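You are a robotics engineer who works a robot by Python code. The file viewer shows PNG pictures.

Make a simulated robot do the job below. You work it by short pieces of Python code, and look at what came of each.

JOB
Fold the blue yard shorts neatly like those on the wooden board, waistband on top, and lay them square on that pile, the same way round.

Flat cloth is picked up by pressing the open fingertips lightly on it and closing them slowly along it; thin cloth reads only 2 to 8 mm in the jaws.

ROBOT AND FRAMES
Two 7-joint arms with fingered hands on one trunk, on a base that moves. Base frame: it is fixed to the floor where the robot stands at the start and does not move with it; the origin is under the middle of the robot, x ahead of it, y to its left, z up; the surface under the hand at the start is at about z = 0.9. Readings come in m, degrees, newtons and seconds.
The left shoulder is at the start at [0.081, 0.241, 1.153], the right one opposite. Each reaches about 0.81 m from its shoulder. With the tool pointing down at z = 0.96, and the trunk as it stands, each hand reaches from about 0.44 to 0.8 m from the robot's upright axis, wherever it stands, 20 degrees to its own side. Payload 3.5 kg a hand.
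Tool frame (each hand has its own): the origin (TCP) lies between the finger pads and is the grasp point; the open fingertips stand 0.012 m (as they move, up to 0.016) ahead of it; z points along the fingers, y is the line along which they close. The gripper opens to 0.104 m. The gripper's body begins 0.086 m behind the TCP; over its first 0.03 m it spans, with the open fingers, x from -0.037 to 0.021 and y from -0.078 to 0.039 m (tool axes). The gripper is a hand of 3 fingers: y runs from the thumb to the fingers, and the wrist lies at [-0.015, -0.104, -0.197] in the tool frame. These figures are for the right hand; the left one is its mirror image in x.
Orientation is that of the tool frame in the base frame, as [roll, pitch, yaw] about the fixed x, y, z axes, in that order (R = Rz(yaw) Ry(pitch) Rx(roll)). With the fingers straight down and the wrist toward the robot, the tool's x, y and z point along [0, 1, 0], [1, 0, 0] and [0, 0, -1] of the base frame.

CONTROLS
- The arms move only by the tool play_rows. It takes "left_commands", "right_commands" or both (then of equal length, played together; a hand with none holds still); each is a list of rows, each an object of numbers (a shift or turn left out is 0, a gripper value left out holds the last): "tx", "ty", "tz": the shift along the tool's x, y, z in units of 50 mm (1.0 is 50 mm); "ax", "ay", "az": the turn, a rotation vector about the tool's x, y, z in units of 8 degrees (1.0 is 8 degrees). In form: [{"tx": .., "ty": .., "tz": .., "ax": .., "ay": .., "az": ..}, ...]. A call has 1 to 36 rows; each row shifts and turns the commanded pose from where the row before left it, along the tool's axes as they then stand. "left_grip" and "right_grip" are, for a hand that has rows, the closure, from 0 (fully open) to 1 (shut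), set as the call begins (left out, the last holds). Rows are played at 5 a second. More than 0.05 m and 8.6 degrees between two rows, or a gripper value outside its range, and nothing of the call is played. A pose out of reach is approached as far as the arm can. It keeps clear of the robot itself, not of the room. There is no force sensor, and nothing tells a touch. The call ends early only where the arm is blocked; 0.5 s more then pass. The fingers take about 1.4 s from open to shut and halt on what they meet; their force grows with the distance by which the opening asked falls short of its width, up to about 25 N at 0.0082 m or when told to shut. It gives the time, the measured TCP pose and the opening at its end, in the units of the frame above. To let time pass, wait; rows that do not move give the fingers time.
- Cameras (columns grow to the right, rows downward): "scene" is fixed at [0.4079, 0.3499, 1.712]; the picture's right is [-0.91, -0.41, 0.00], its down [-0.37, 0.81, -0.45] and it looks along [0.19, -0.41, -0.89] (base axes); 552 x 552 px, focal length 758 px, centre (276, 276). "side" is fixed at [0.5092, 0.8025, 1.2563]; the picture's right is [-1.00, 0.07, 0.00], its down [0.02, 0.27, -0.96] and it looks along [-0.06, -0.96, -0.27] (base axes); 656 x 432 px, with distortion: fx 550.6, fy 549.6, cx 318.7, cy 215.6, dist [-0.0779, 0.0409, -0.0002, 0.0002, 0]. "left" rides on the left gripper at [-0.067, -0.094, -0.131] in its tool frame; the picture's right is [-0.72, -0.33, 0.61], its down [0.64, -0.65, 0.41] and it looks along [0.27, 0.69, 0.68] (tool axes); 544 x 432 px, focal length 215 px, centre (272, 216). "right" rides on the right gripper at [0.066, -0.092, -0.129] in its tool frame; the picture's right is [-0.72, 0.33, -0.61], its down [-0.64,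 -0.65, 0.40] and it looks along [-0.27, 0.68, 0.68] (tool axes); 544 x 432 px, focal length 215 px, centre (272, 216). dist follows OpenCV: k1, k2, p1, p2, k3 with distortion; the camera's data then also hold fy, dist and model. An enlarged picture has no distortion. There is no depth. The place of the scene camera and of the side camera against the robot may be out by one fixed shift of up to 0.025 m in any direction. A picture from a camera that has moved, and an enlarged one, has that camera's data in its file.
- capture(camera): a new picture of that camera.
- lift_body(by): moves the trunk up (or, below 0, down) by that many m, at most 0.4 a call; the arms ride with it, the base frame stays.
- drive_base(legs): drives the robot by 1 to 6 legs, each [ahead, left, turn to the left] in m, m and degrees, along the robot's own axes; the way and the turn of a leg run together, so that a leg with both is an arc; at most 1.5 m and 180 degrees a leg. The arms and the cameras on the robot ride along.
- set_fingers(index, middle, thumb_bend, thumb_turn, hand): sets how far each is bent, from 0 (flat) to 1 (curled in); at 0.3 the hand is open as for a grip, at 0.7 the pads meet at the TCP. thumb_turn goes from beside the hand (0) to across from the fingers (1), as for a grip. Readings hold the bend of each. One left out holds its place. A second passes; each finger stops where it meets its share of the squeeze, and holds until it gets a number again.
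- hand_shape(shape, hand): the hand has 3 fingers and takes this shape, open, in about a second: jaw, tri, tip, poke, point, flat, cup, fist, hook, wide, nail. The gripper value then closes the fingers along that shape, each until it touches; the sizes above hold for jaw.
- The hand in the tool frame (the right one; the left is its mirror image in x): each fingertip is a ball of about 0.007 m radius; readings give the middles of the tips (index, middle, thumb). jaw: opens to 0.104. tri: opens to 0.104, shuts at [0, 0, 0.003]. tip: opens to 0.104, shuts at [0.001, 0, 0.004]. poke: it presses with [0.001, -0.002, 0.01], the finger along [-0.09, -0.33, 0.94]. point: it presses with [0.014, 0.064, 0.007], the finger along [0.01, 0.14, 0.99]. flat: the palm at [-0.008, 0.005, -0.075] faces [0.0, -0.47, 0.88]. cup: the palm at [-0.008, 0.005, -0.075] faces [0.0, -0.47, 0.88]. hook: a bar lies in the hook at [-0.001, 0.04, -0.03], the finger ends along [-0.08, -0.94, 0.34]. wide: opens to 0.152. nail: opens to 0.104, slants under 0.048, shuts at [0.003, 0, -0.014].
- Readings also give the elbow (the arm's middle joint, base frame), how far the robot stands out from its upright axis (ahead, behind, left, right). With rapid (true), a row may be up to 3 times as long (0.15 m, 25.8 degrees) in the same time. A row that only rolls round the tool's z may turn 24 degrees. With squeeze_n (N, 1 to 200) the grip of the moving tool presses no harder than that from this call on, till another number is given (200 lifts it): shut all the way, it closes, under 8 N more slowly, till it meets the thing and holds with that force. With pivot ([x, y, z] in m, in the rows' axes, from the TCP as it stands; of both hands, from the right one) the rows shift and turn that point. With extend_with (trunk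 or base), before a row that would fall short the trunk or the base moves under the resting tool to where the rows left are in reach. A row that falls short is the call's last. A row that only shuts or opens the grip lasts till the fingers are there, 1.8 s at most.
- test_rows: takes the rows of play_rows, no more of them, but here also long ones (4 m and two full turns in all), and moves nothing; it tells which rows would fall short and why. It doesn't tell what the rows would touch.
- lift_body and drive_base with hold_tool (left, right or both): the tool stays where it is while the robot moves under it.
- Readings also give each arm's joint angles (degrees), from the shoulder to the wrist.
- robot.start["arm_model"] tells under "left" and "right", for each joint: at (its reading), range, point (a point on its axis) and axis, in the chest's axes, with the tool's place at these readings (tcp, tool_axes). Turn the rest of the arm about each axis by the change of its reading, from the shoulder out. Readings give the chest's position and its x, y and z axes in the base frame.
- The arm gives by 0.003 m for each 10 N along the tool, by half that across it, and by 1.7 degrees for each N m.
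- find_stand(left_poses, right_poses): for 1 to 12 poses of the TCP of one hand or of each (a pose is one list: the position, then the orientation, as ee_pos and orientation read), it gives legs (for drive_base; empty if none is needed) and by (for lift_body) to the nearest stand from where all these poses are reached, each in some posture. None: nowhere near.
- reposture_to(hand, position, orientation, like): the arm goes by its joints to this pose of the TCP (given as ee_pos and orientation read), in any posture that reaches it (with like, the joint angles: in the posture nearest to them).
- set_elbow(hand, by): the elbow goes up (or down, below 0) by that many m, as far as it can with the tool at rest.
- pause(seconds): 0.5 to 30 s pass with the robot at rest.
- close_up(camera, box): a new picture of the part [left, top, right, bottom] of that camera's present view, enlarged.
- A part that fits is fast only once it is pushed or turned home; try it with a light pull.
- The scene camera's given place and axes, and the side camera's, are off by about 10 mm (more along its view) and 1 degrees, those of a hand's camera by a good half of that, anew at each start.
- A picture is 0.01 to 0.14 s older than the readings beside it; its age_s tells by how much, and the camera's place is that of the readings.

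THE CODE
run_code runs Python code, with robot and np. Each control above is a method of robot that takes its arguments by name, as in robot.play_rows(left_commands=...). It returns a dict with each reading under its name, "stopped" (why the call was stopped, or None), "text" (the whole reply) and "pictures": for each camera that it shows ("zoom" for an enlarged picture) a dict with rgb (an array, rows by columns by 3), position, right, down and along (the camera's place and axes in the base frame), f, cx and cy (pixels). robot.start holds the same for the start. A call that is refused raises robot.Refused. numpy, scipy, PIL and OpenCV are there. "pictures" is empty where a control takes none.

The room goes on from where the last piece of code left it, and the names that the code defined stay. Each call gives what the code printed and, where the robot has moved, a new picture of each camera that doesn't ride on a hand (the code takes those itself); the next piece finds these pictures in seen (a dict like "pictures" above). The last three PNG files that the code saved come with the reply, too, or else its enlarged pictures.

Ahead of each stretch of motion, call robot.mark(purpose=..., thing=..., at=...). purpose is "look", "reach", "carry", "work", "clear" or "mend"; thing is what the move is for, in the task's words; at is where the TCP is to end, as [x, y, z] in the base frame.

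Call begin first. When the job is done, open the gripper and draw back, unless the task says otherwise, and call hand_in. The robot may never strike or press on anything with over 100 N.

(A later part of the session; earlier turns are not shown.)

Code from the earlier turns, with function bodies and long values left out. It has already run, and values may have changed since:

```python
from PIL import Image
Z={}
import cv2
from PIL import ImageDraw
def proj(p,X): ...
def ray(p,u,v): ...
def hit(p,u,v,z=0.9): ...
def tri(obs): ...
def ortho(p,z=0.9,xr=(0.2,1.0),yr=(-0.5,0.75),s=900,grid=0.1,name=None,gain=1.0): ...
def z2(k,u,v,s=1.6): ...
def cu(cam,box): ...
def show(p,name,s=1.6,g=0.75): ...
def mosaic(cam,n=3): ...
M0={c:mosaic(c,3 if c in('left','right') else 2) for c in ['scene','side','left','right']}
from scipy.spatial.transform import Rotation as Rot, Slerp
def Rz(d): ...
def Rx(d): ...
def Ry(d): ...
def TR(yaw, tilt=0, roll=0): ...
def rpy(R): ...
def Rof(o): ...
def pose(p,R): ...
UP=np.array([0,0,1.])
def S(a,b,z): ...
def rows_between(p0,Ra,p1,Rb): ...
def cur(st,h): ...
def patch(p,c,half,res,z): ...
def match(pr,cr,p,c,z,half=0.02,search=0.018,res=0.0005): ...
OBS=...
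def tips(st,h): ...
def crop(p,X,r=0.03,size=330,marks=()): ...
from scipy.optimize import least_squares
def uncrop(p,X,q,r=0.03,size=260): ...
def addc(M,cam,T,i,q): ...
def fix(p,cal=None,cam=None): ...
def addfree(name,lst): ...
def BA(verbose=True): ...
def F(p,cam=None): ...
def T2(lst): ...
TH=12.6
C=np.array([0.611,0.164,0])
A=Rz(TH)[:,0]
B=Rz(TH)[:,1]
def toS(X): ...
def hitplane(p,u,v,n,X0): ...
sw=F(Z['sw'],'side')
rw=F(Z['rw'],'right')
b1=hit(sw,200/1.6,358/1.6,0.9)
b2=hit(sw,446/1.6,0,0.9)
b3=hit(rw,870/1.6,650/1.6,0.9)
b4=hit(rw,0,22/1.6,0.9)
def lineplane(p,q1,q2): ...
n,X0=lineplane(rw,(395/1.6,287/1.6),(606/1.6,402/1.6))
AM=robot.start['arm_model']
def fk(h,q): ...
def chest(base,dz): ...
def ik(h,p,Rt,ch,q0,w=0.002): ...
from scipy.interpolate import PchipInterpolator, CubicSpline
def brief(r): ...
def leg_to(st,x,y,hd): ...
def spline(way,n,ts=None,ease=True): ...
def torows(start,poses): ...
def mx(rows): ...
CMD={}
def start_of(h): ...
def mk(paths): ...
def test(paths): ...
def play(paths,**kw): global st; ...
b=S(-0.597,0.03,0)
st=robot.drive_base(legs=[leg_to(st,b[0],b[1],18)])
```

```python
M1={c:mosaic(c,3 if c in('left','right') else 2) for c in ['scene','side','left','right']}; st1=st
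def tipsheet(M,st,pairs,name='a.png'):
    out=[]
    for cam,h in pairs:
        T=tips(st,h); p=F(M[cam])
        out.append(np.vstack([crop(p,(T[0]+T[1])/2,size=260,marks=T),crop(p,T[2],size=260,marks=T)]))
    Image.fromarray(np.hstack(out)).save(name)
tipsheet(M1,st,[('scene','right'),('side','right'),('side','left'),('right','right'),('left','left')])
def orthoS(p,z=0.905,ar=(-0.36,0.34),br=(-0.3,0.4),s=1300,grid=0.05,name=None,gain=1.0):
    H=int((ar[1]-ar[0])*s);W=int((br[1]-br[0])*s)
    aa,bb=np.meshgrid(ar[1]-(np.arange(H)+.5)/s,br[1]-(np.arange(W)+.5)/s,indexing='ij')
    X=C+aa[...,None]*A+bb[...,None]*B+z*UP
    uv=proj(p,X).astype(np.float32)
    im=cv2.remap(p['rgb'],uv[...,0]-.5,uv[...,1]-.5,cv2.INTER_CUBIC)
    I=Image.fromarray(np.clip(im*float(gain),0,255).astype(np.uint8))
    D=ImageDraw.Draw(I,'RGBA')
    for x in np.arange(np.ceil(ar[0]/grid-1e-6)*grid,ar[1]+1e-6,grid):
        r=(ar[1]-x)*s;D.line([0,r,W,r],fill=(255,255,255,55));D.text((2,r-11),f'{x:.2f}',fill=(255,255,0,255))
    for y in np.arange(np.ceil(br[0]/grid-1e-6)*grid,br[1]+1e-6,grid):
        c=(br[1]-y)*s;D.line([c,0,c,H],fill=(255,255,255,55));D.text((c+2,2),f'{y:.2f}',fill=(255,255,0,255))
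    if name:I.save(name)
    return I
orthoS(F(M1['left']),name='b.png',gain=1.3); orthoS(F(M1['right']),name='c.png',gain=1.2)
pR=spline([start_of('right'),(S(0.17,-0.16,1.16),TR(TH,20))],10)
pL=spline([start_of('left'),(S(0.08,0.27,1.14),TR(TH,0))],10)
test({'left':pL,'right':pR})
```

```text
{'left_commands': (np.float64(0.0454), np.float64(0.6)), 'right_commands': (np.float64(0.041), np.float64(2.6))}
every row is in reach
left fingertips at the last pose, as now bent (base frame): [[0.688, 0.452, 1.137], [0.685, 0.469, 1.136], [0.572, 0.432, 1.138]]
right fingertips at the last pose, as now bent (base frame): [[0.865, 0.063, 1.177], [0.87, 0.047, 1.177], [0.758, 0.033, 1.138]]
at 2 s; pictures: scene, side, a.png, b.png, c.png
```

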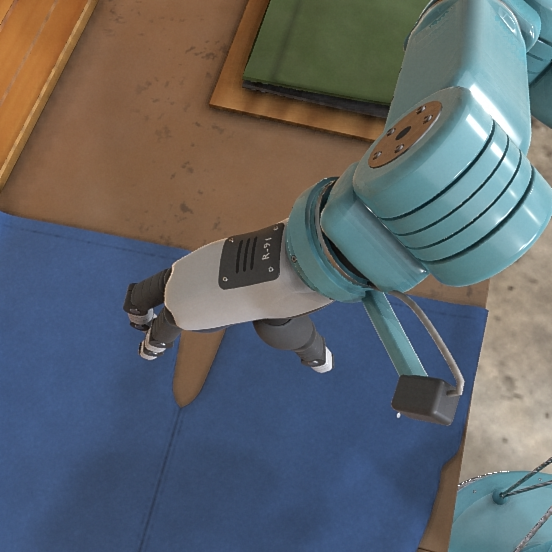

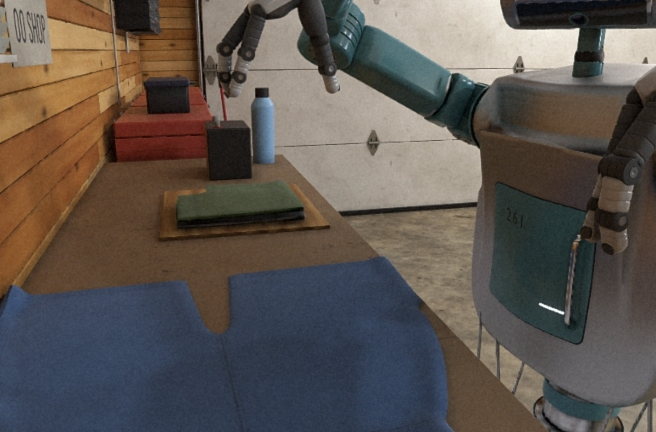

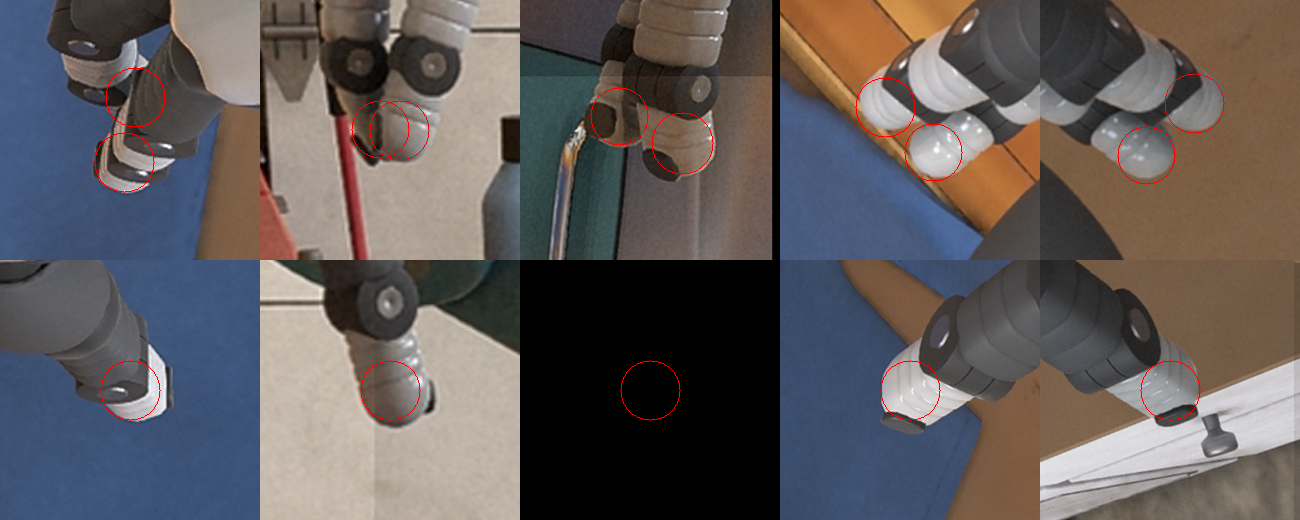

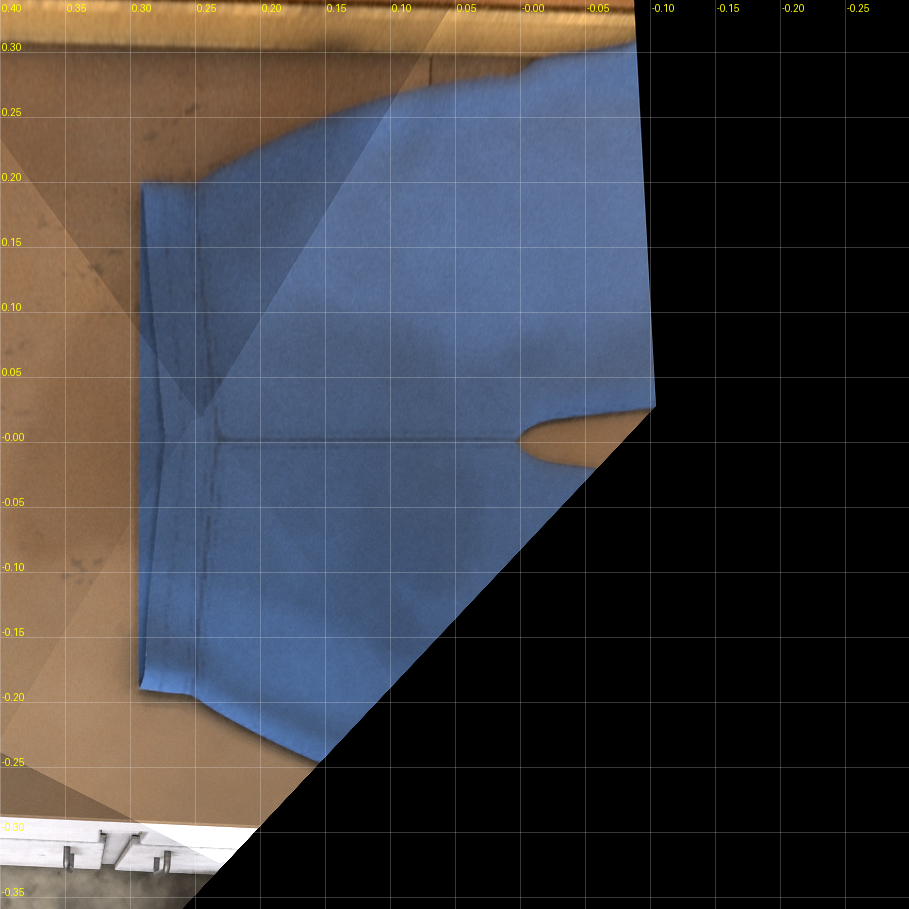

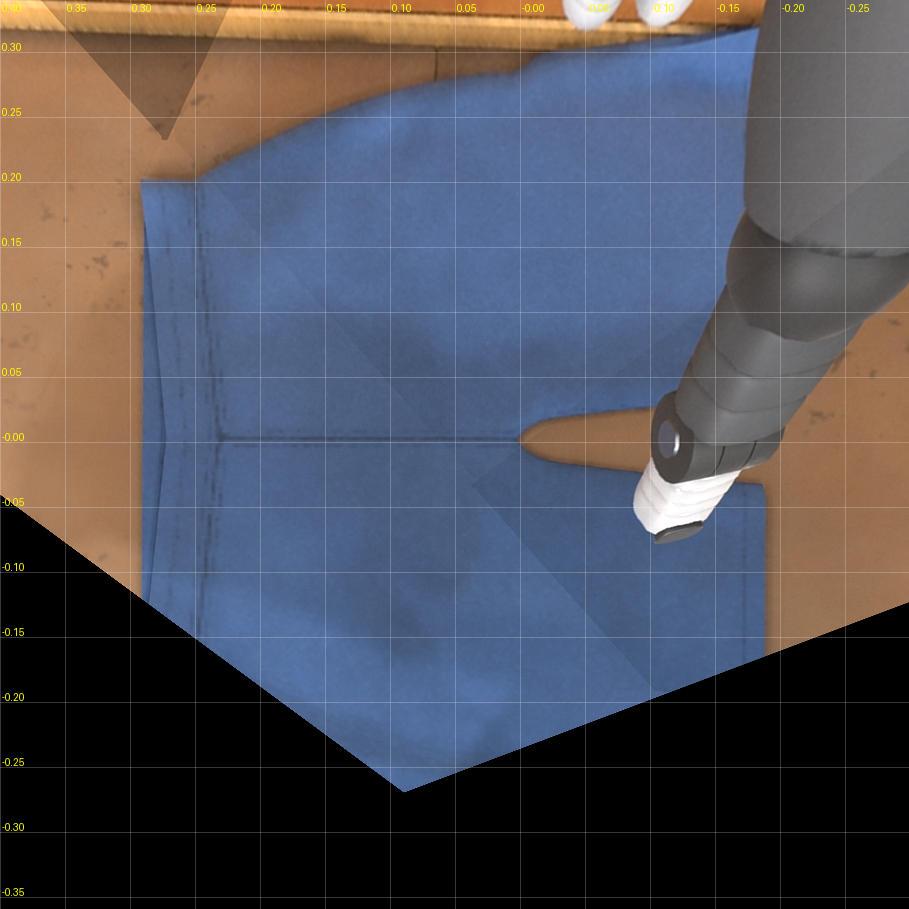

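```python
robot.mark(purpose='reach',thing='far corners of the blue shorts',at=[float(v) for v in S(0.17,-0.16,1.01)])
play({'left':pL,'right':pR},left_grip=0.55,right_grip=0.6)
print(st['left_fingertips'],st['right_fingertips'])
st2=st; M2={c:mosaic(c,2) for c in ['side','left','right']}
st=robot.lift_body(by=-0.15); CMD.clear(); brief(st); print(st['chest axes'],st['trunk travel left (down, up)'])
```

```text
left off (a,b,z mm) [ 0.2  0.7 -0.3] deg 0.3
right off (a,b,z mm) [ 0.7 -0.1 -0.3] deg 0.17
t 4.6 stopped None base [0.0251, 0.0602, 17.7] chest [0.0829, 0.082, 1.156]
  left S [0.0802 0.2707 1.1397] [179.9, 0.2, 102.8] w 0.0466 bend [0.52, 0.52, 0.52, 1.0] q [107.1, 19.0, -60.1, 54.2, 59.3, -86.4, 24.3] elb [0.281, 0.476, 1.204]
  right S [ 0.1707 -0.1601  1.1597] [159.9, 0.1, 102.7] w 0.041 bend [0.54, 0.54, 0.54, 1.0] q [112.8, 32.3, -81.1, 64.2, -122.4, 63.6, -139.1] elb [0.466, -0.192, 1.217]
[[-0.0061, 0.0302, 0.0038], [0.0113, 0.0296, 0.0042], [0.0, -0.0313, 0.0035]] [[0.0069, 0.0276, 0.004], [-0.0111, 0.0282, 0.0045], [-0.0006, -0.0296, 0.0029]]
t 7.0 stopped None base [0.025, 0.0602, 17.7] chest [0.1406, 0.1006, 1.0058]
  left S [0.0797 0.2705 0.9911] [179.9, 0.0, 102.7] w 0.0466 bend [0.52, 0.52, 0.52, 1.0] q [102.6, 17.8, -33.9, 77.4, 40.3, -107.2, 25.4] elb [0.341, 0.498, 0.986]
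  right S [ 0.1704 -0.1593  1.011 ] [159.8, 0.1, 102.6] w 0.041 bend [0.54, 0.54, 0.54, 1.0] q [120.2, 41.7, -74.8, 85.2, -126.5, 73.7, -131.7] elb [0.513, -0.222, 1.05]
[[0.8958, 0.2864, -0.3398], [-0.3045, 0.9525, 0.0], [0.3237, 0.1035, 0.9405]] [-0.1, 0.654]
at 7 s; pictures: scene, side, 110_zoom.png, 111_zoom.png, 112_zoom.png
```

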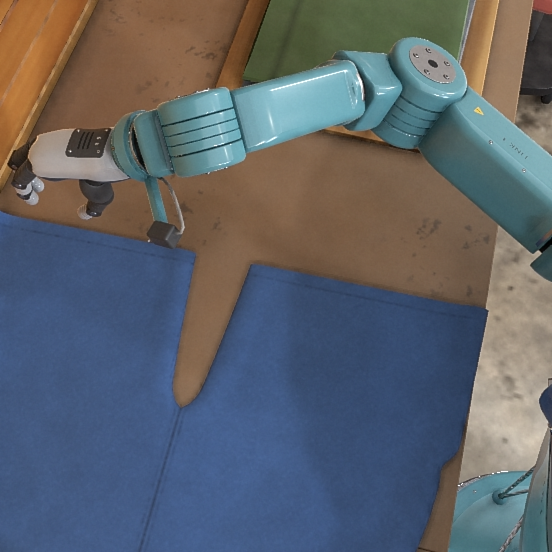

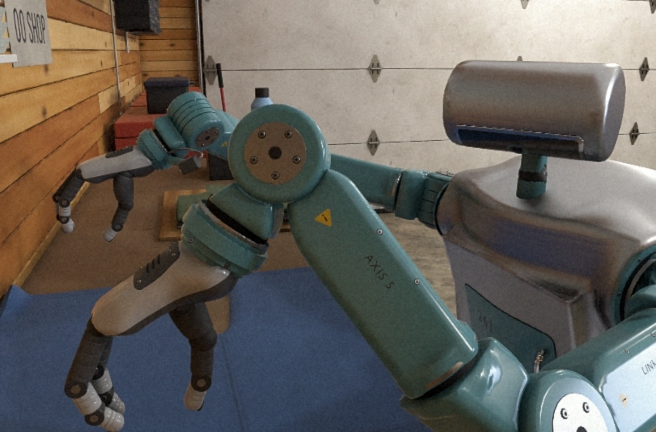

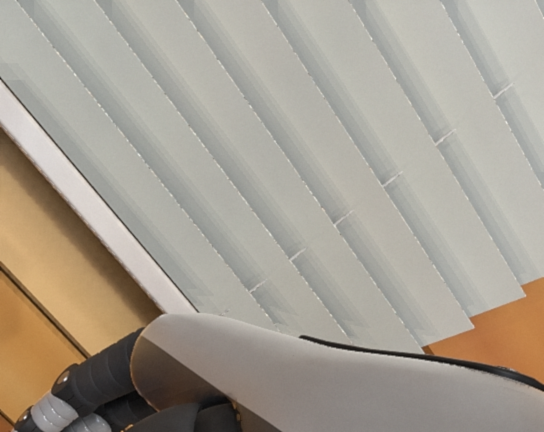

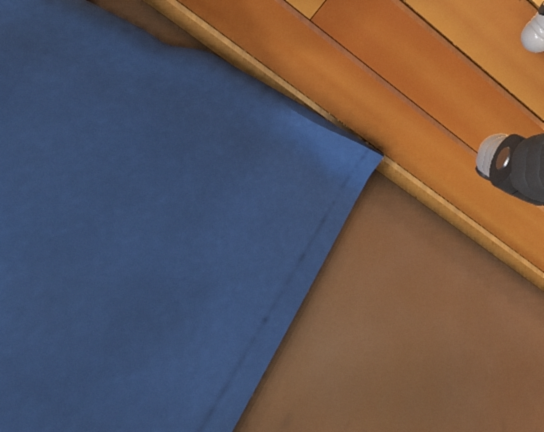

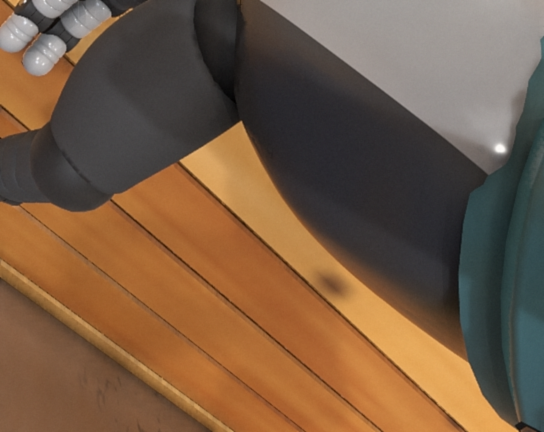

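```python
M3={c:mosaic(c,3 if c in('left','right') else 2) for c in ['scene','side','left','right']}; st3=st
def add_stains(ref,others,pts,tag,half=0.016,thr=0.7):
    n=0
    for k,c in enumerate(pts):
        X=np.array([c[0],c[1],0.9]); got=[]
        for nm,o in others.items():
            r=match(F(ref),c,F(o),c,0.9,half=half,search=0.008)
            if r and r[1]>thr:
                print(tag,k,nm,np.round((r[0]-X)[:2]*1000,1),round(r[1],2))
                got.append((f's{tag}{k}',o,proj(F(o),r[0])))
        if got: OBS.extend(got+[(f's{tag}{k}',ref,proj(F(ref),X))])
add_stains(M0['scene'],{'R0':M0['right'],'R2':M2['right'],'R3':M3['right']},[(0.727,-0.061),(0.681,-0.055),(0.7546,-0.099),(0.8095,-0.152),(0.857,-0.201)],'a')
ptsL=[S(0.135,0.33,0)[:2],S(0.253,0.252,0)[:2],S(-0.1,0.337,0)[:2]]
add_stains(M1['left'],{'L0':M0['left'],'R0':M0['right'],'R1':M1['right'],'L2':M2['left'],'L3':M3['left']},ptsL,'b')
ZB,PTS=BA()
tipsheet(M3,st,[('scene','right'),('side','right'),('side','left'),('right','right'),('left','left')])
show(cu('side',[30,135,180,255]),'b.png')
Image.fromarray(np.hstack([cv2.resize(M3[c]['rgb'],(816,648),interpolation=cv2.INTER_AREA) for c in['left','right']])).save('c.png')
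```

```text
a 0 R0 [ 0.  -0.1] 0.99
a 1 R0 [ 0.2 -0.2] 0.97
a 2 R0 [ 0.1 -0.4] 0.94
a 3 R0 [-0.2 -0.2] 0.96
a 4 R0 [ 0.1 -0.2] 0.95
b 1 R0 [ 1.4 -4. ] 0.91
b 1 L3 [0.8 0.5] 0.91
scene [-9.6 -4.5  7.5] [-0.03  0.15 -0.79]
side [ -7.8   1.  -22.3] [-0.8  -0.43 -0.13]
left [-0.   4.1  5. ] [ 0.05  0.   -0.07]
right [-0.3  1.1  1.3] [ 0.23 -0.08 -0.19]
bench z 0.8997758660513604 +- 0.0015533885021531413 rms 0.46374683790311544 max 2.632900093206396
at 7 s; pictures: a.png, b.png, c.png
```

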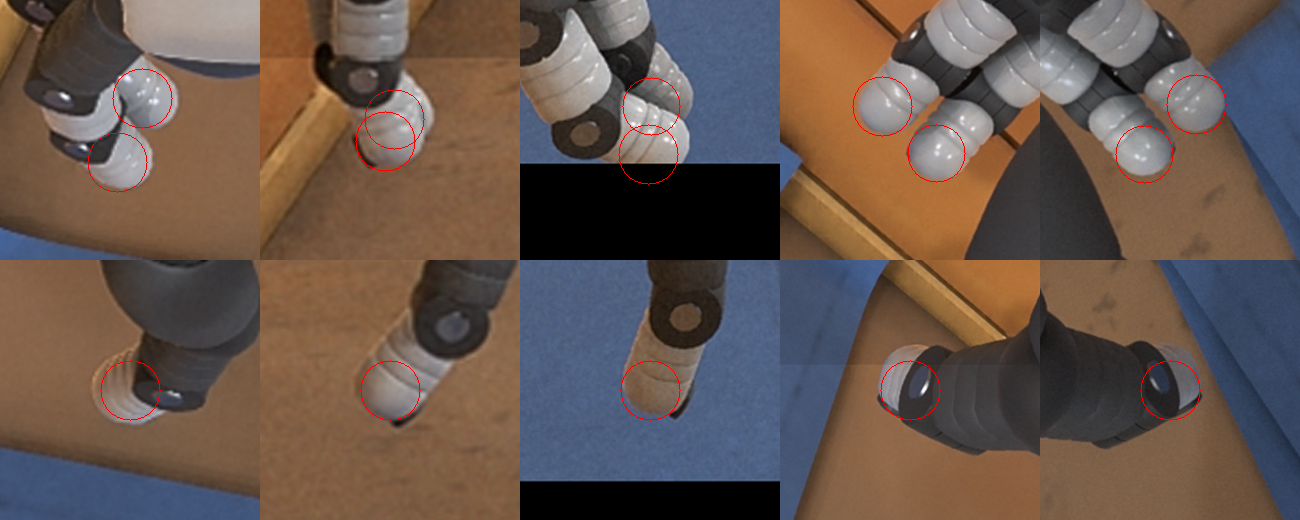

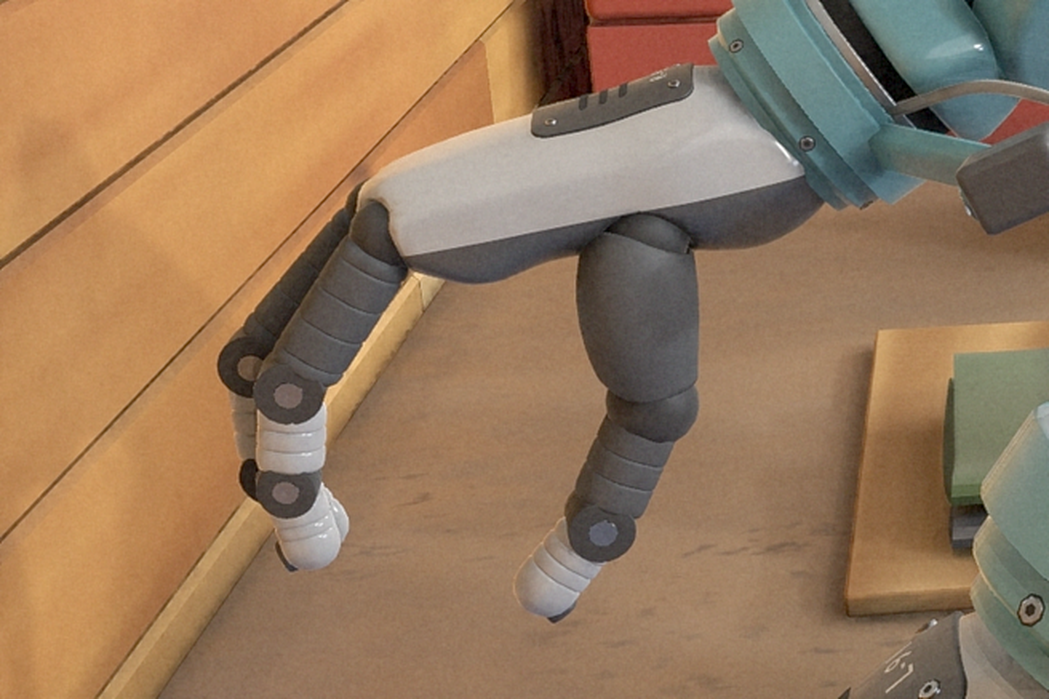

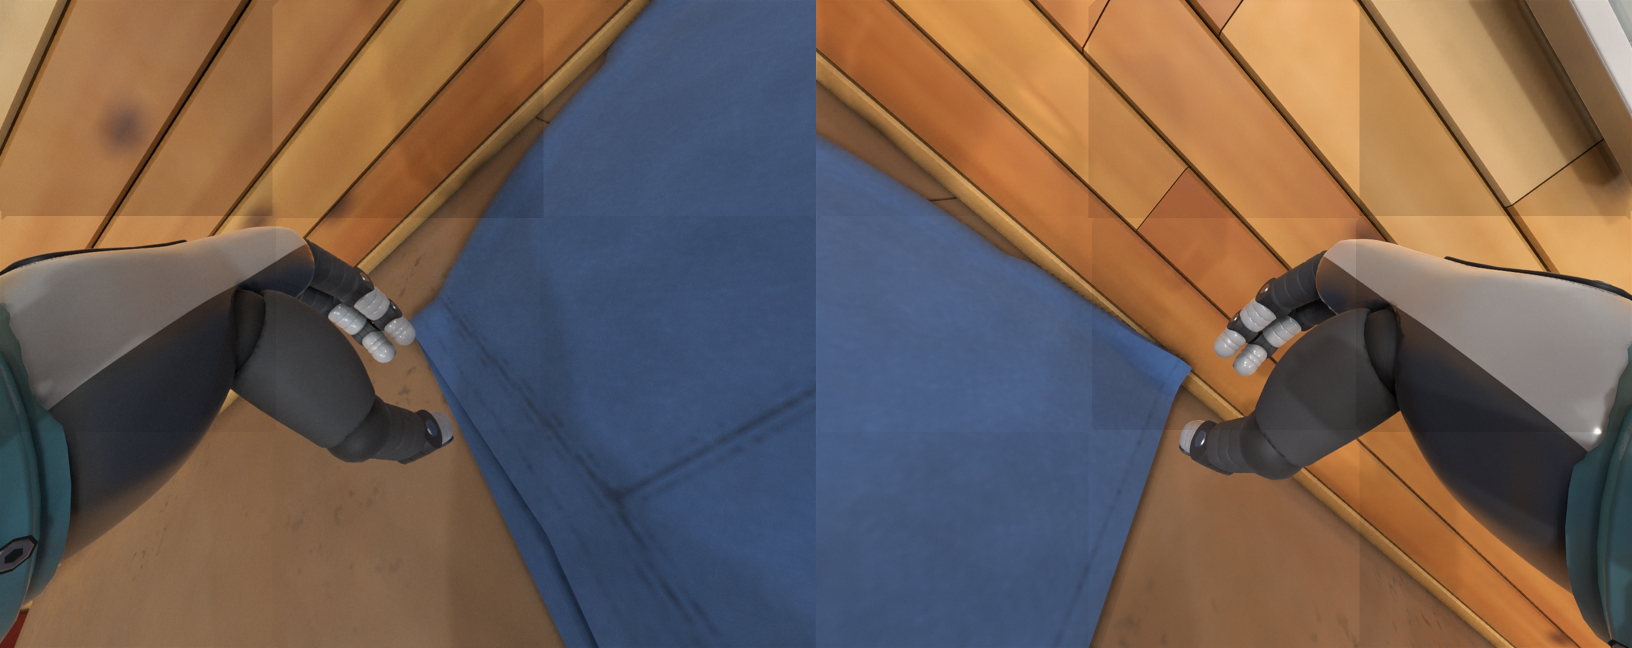

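```python
zp=F(cu('side',[30,135,180,255]),'side')
p,Rm=cur(st,'right')
for nm,q,xt in [('idx tip',(308,540),0.013),('idx nail',(277,548),0.007),('idx DIP',(287,492),0.015),('idx PIP',(288,397),0.017),('mid PIP',(247,370),-0.008),('mid PIP back',(218,365),-0.015),('mid DIP back',(239,478),-0.012),('thumb tip',(545,590),0.0),('thumb IP',(602,535),0.008),('thumb MP back',(697,400),0),('thumb base',(697,290),0),('cam low',(992,233),0.066)]:
    X=hitplane(zp,q[0]/1.6,q[1]/1.6,Rm[:,0],p+xt*Rm[:,0]); print(nm,np.round(Rm.T@(X-p),4),np.round(toS(X),4))
print(np.round([toS(t) for t in tips(st,'right')],4))
Z['rw3']=cu('right',[170,185,290,285]); show(Z['rw3'],'a.png',s=2)
Z['lw3']=cu('left',[250,170,370,290]); show(Z['lw3'],'b.png',s=2)
```

```text
idx tip [ 0.013   0.0272 -0.0003] [ 0.1958 -0.1463  1.0207]
idx nail [0.007  0.034  0.0056] [ 0.2042 -0.1523  1.0175]
idx DIP [ 0.015   0.0345 -0.0118] [ 0.1987 -0.1443  1.034 ]
idx PIP [ 0.017   0.0396 -0.036 ] [ 0.1951 -0.1422  1.0584]
mid PIP [-0.008   0.0521 -0.0328] [ 0.2079 -0.1672  1.0597]
mid PIP back [-0.015   0.0594 -0.0301] [ 0.2157 -0.1742  1.0598]
mid DIP back [-0.012   0.0479 -0.0036] [ 0.2141 -0.1713  1.031 ]
thumb tip [-0.     -0.0291  0.0027] [ 0.144  -0.1593  0.9984]
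thumb IP [ 0.008  -0.0386 -0.0178] [ 0.128  -0.1513  1.0144]
thumb MP back [-0.     -0.0518 -0.0564] [ 0.1023 -0.1592  1.046 ]
thumb base [-0.     -0.0444 -0.0844] [ 0.0996 -0.1592  1.0749]
cam low [ 0.066  -0.1031 -0.1322] [ 0.028  -0.0931  1.0994]
[[ 0.1976 -0.1524  1.0168]
 [ 0.1984 -0.1704  1.0165]
 [ 0.1436 -0.1599  0.9981]]
at 7 s; pictures: a.png, b.png
```

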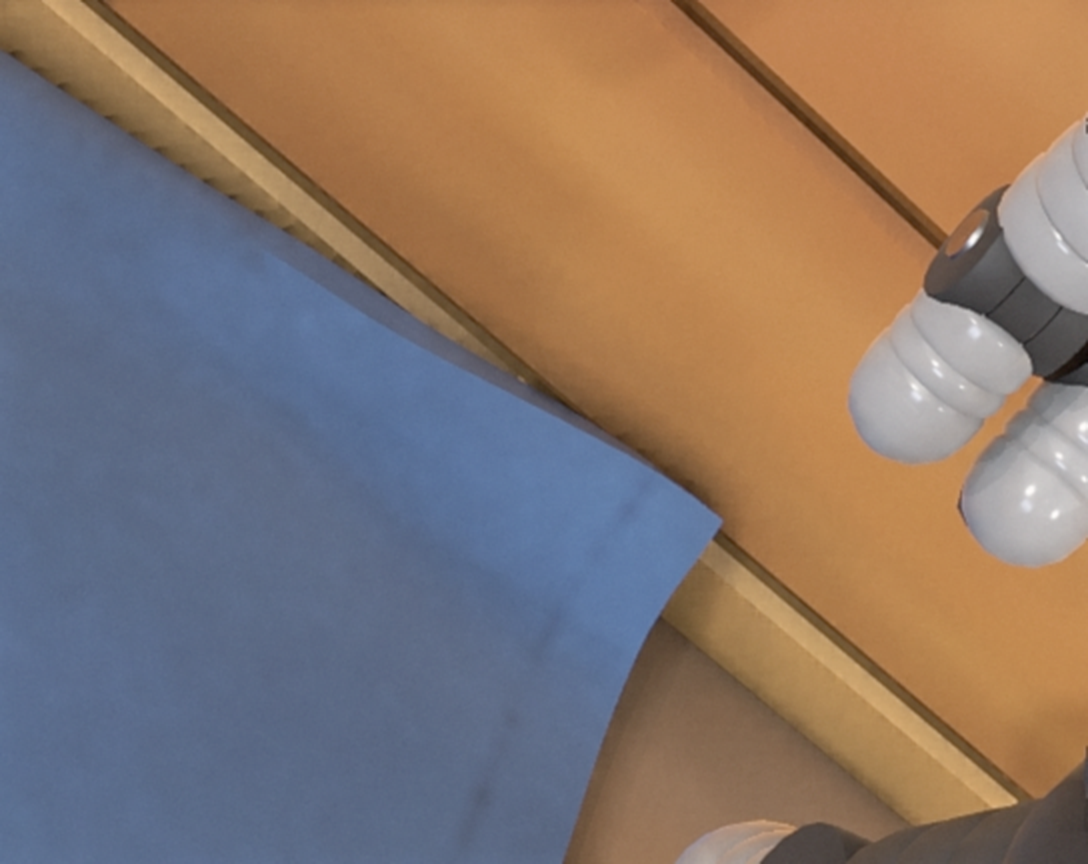

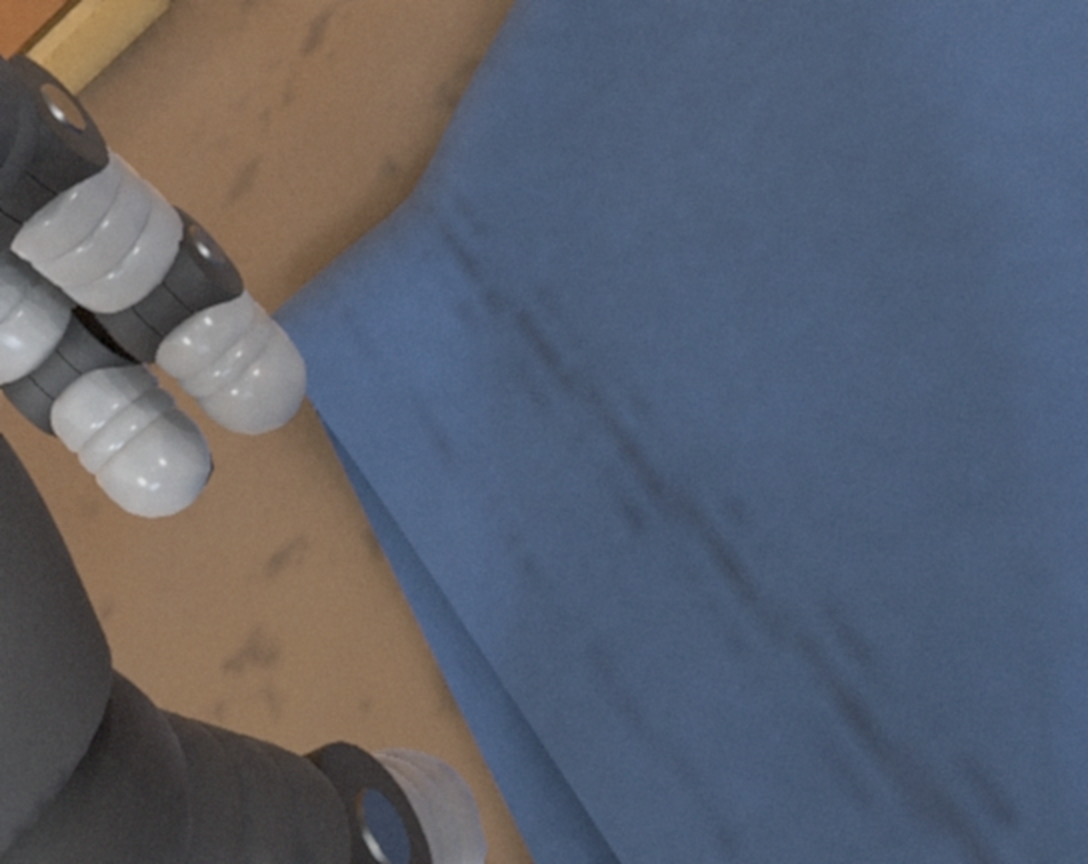

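```python
robot.mark(purpose='reach',thing='far corners of the blue shorts',at=[float(v) for v in S(0.228,-0.163,0.94)])
st=robot.set_fingers(index=0.33,middle=0.33,thumb_bend=0.72,hand='right'); print(st['right_fingertips'],st['right_bend'],st['right_width'])
st=robot.set_fingers(index=0.44,middle=0.44,thumb_bend=0.70,hand='left'); print(st['left_fingertips'],st['left_bend'],st['left_width'])
def tcp_for(h,Rt,X,which):
    T=np.array(st[h+'_fingertips']); t=T[2] if which=='thumb' else (T[0]+T[1])/2
    return np.asarray(X)-Rt@t
RR=TR(TH-2,4); RL=TR(TH,-3)
gR=tcp_for('right',RR,S(0.283,-0.163,0.938),'f'); gL=tcp_for('left',RL,S(0.209,0.268,0.925),'f')
print(toS(gR),toS(gL))
pR=spline([start_of('right'),(gR+0.03*UP-0.012*A,TR(TH-1,9)),(gR,RR)],7,ts=[0,0.62,1])
pL=spline([start_of('left'),(gL+0.025*UP-0.015*A,TR(TH,-2)),(gL,RL)],7,ts=[0,0.68,1])
test({'left':pL,'right':pR})
show(cu('side',[30,135,180,255]),'b.png')
```

```text
[[0.0066, 0.05, 0.0049], [-0.0106, 0.0548, 0.0039], [0.0032, -0.0043, 0.0018]] [0.36, 0.33, 0.73, 1.0] 0.0398
[[-0.0064, 0.0414, 0.0039], [0.0109, 0.0414, 0.0047], [-0.0021, -0.0089, 0.0028]] [0.44, 0.44, 0.69, 1.0] 0.0343
[ 0.22837283 -0.15864088  0.93818155] [0.16788178 0.26575    0.93146082]
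{'left_commands': (np.float64(0.0205), np.float64(0.5)), 'right_commands': (np.float64(0.0169), np.float64(3.2))}
every row is in reach
left fingertips at the last pose, as now bent (base frame): [[0.758, 0.462, 0.925], [0.754, 0.479, 0.925], [0.708, 0.456, 0.929]]
right fingertips at the last pose, as now bent (base frame): [[0.921, 0.074, 0.938], [0.924, 0.058, 0.938], [0.864, 0.06, 0.936]]
at 9 s; pictures: scene, side, b.png
```

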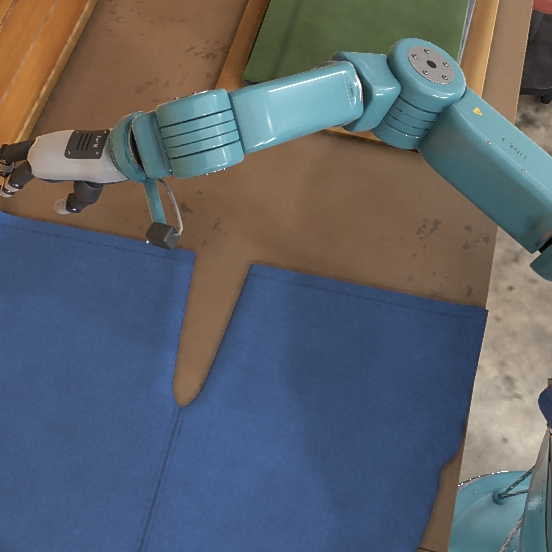

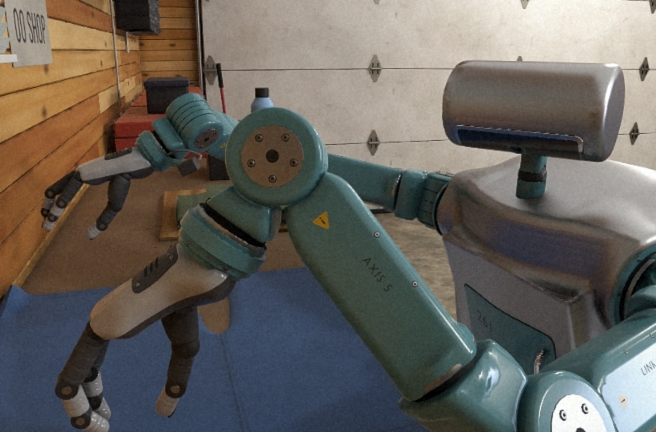

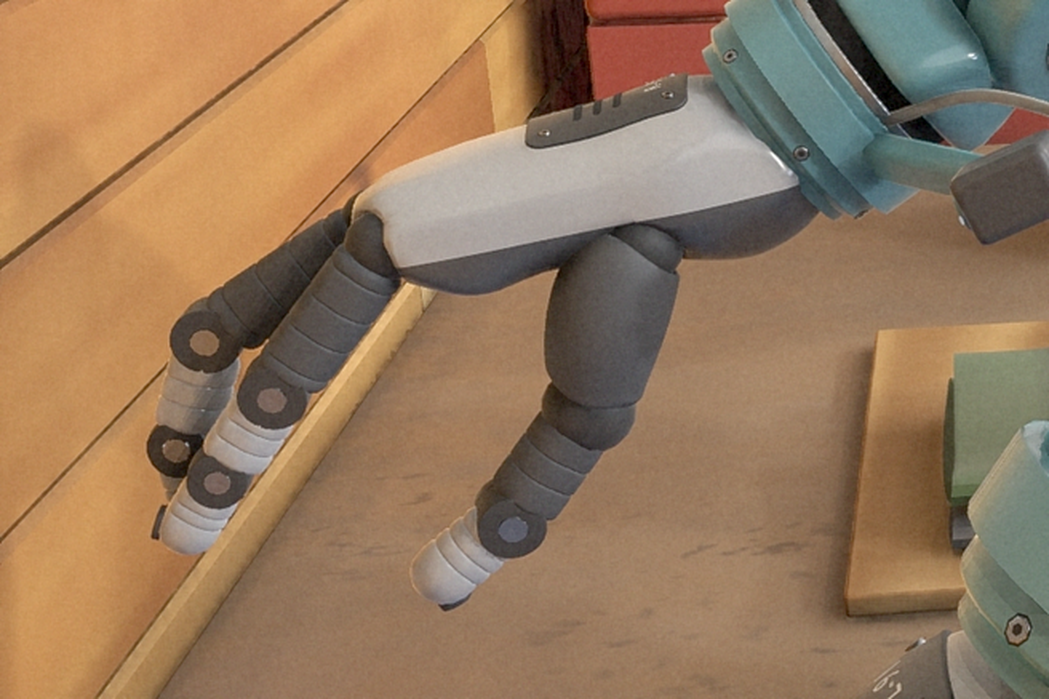

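```python
brief(st)
zp=F(cu('side',[30,135,180,255]),'side')
p,Rm=cur(st,'right')
backs=[]
for nm,q,xt in [('mid PIP back',(170,338),-0.015),('mid DIP back',(147,450),-0.012),('idx nail',(151,535),0.007)]:
    X=hitplane(zp,q[0]/1.6,q[1]/1.6,Rm[:,0],p+xt*Rm[:,0]); t=Rm.T@(X-p); backs.append(t); print(nm,np.round(t,4),'at goal',np.round(toS(gR+RR@t),4))
```

```text
t 9.1 stopped None base [0.0251, 0.0602, 17.7] chest [0.1407, 0.1007, 1.0057]
  left S [0.0799 0.2706 0.9902] [-180.0, 0.0, 102.7] w 0.0343 bend [0.44, 0.44, 0.69, 1.0] q [102.6, 17.8, -34.0, 77.4, 40.3, -107.1, 25.3] elb [0.341, 0.498, 0.986]
  right S [ 0.1707 -0.1592  1.0101] [159.8, 0.1, 102.6] w 0.0444 bend [0.33, 0.33, 0.73, 1.0] q [120.2, 41.7, -74.8, 85.2, -126.5, 73.6, -131.7] elb [0.514, -0.221, 1.05]
mid PIP back [-0.015   0.0714 -0.0349] at goal [ 0.2966 -0.176   0.978 ]
mid DIP back [-0.012   0.0697 -0.0062] at goal [ 0.297  -0.173   0.9492]
idx nail [0.007  0.0621 0.0087] at goal [ 0.2911 -0.1538  0.9339]
at 9 s; pictures: 154_zoom.png
```

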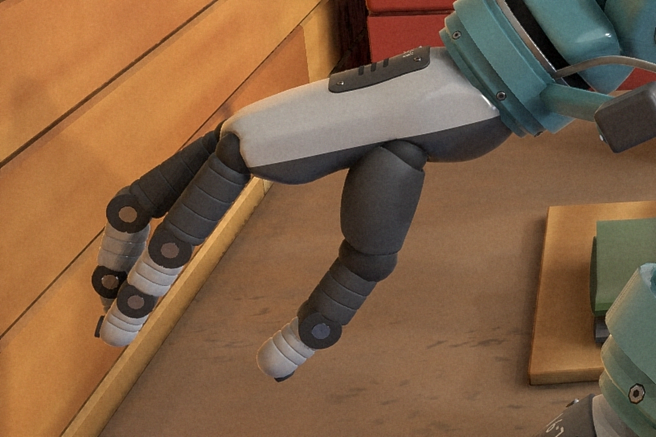

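```python
print(st['right_fingertips'])
gR=tcp_for('right',RR,S(0.2835,-0.163,0.938),'f'); gL=tcp_for('left',RL,S(0.209,0.268,0.925),'f')
pR=spline([start_of('right'),(gR+0.03*UP-0.012*A,TR(TH-1,9)),(gR,RR)],7,ts=[0,0.62,1])
pL=spline([start_of('left'),(gL+0.025*UP-0.015*A,TR(TH,-2)),(gL,RL)],7,ts=[0,0.68,1])
play({'left':pL,'right':pR})
def ptips():
    for h in['left','right']: print(h,np.round([toS(t) for t in tips(st,h)],4).tolist())
ptips()
def handviews(name='h.png',box=None,g=0.75):
    ims=[]
    for c,b in [('left',[200,140,380,320]),('right',[164,140,344,320])]:
        a=cu(c,b)['rgb']; a=(255*(a/255.)**g).astype(np.uint8); ims.append(cv2.resize(a,(816,648),interpolation=cv2.INTER_CUBIC))
    Image.fromarray(np.hstack(ims)).save(name)
handviews()
show(cu('side',[0,225,130,311]),'b.png')
```

```text
[[0.0057, 0.0544, 0.0041], [-0.0106, 0.0548, 0.0039], [0.0015, -0.0047, 0.0021]]
left off (a,b,z mm) [-0.4 -0.1 -0.4] deg 0.24
right off (a,b,z mm) [-0.5 -0.6 -0.2] deg 0.22
t 11.1 stopped None base [0.0251, 0.0602, 17.7] chest [0.1406, 0.1006, 1.0058]
  left S [0.1675 0.2657 0.9311] [-177.2, -0.1, 102.7] w 0.0343 bend [0.44, 0.44, 0.69, 1.0] q [108.5, 6.7, -37.6, 40.1, 36.1, -86.2, 13.2] elb [0.368, 0.444, 1.014]
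  right S [ 0.2284 -0.1593  0.938 ] [176.1, 0.0, 100.4] w 0.0444 bend [0.33, 0.33, 0.73, 1.0] q [118.2, 22.9, -76.1, 44.4, -116.4, 71.3, -151.1] elb [0.531, -0.124, 1.048]
left [[0.2087, 0.2593, 0.9252], [0.2086, 0.2766, 0.9244], [0.1585, 0.2636, 0.9287]]
right [[0.2831, -0.1556, 0.9376], [0.2829, -0.172, 0.9378], [0.2239, -0.1576, 0.9356]]
at 11 s; pictures: scene, side, h.png, b.png
```

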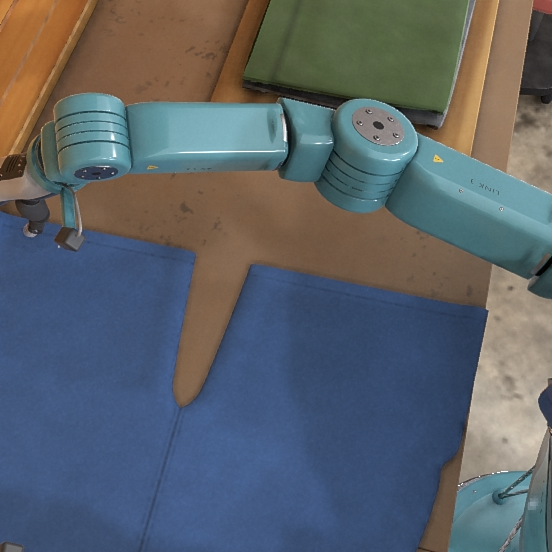

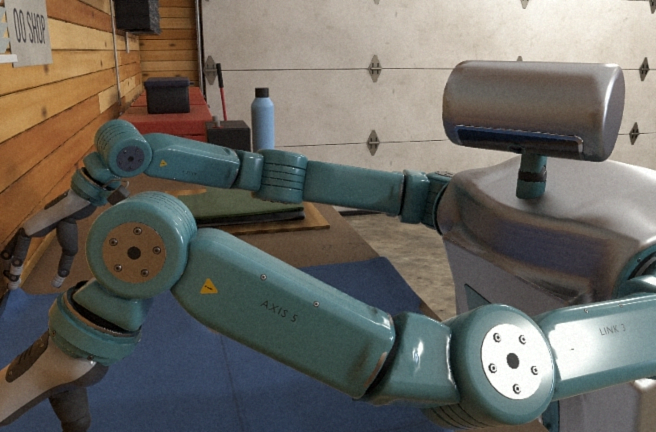

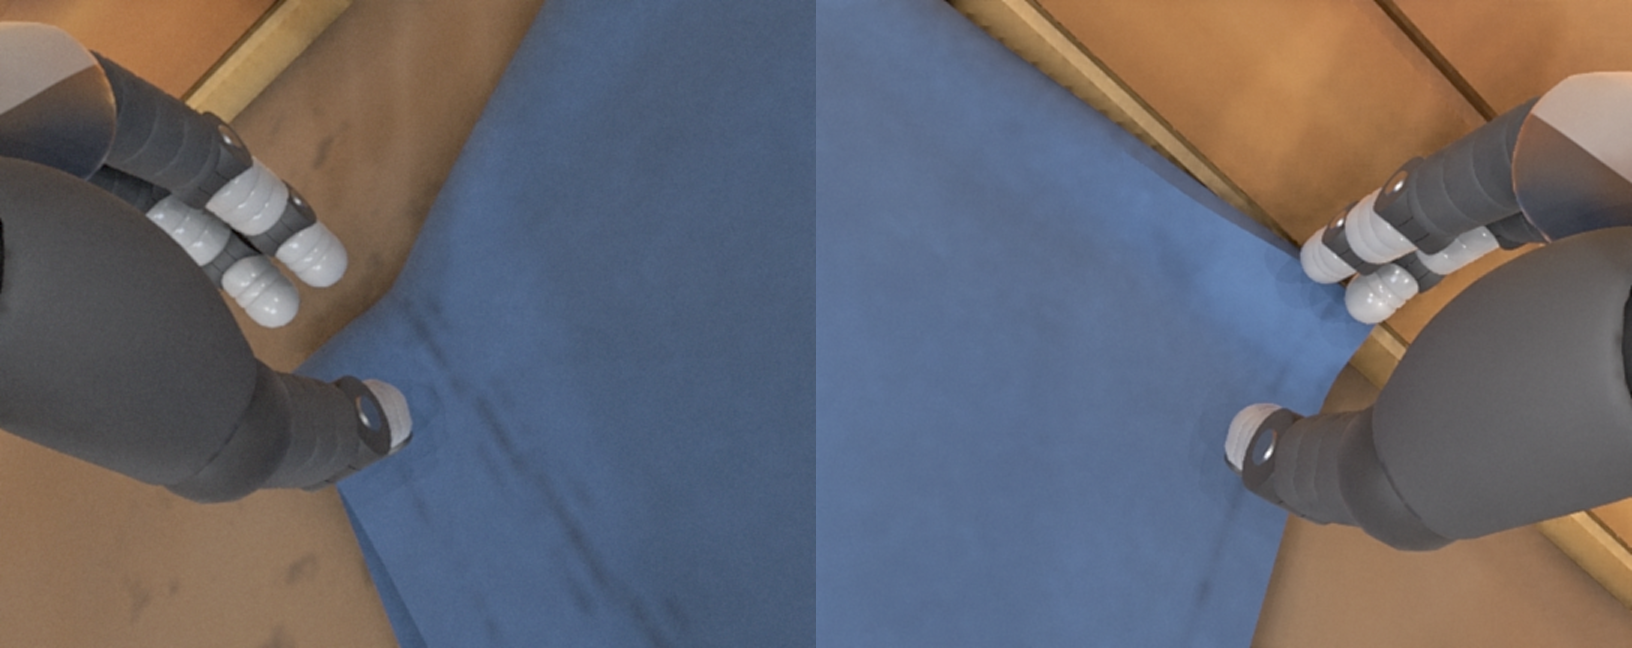

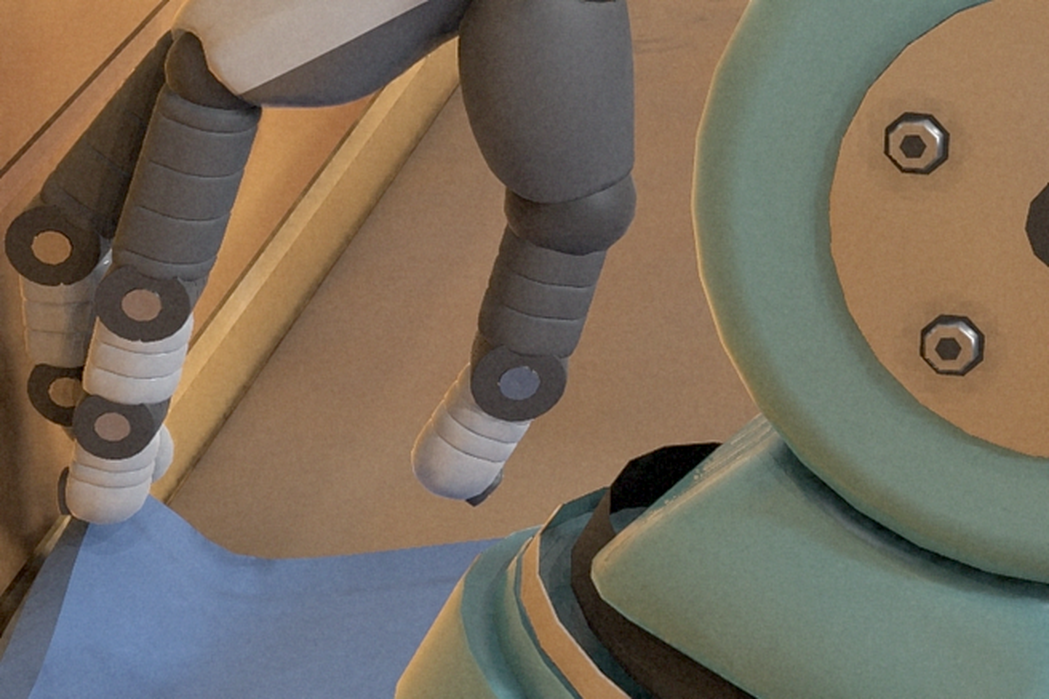

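```python
M4={'scene':mosaic('scene',3)}
robot.mark(purpose='reach',thing='far corners of the blue shorts',at=[float(v) for v in gR-0.0245*UP])
pR=spline([start_of('right'),(gR-0.0245*UP+0.001*A,RR)],5)
pL=spline([start_of('left'),(gL-0.0175*UP,RL)],5)
play({'left':pL,'right':pR}); ptips(); handviews(); show(cu('side',[0,225,130,311]),'b.png')
```

```text
left off (a,b,z mm) [-0.4 -0.2  0.4] deg 0.32
right off (a,b,z mm) [-0.7 -0.3  0.2] deg 0.22
t 12.4 stopped None base [0.0251, 0.0602, 17.7] chest [0.1406, 0.1007, 1.0057]
  left S [0.1675 0.2656 0.9144] [-177.3, 0.0, 102.7] w 0.0343 bend [0.44, 0.44, 0.69, 1.0] q [105.7, 7.6, -37.6, 43.1, 35.7, -85.8, 14.2] elb [0.366, 0.449, 1.0]
  right S [ 0.2292 -0.1589  0.9139] [176.1, 0.0, 100.4] w 0.0444 bend [0.33, 0.33, 0.74, 1.0] q [115.7, 24.4, -76.8, 47.5, -117.3, 69.5, -148.8] elb [0.533, -0.131, 1.034]
left [[0.2086, 0.2592, 0.9086], [0.2086, 0.2765, 0.9078], [0.1584, 0.2634, 0.912]]
right [[0.2839, -0.1553, 0.9135], [0.2836, -0.1716, 0.9137], [0.2247, -0.1572, 0.9115]]
at 12 s; pictures: scene, side, h.png, b.png
```

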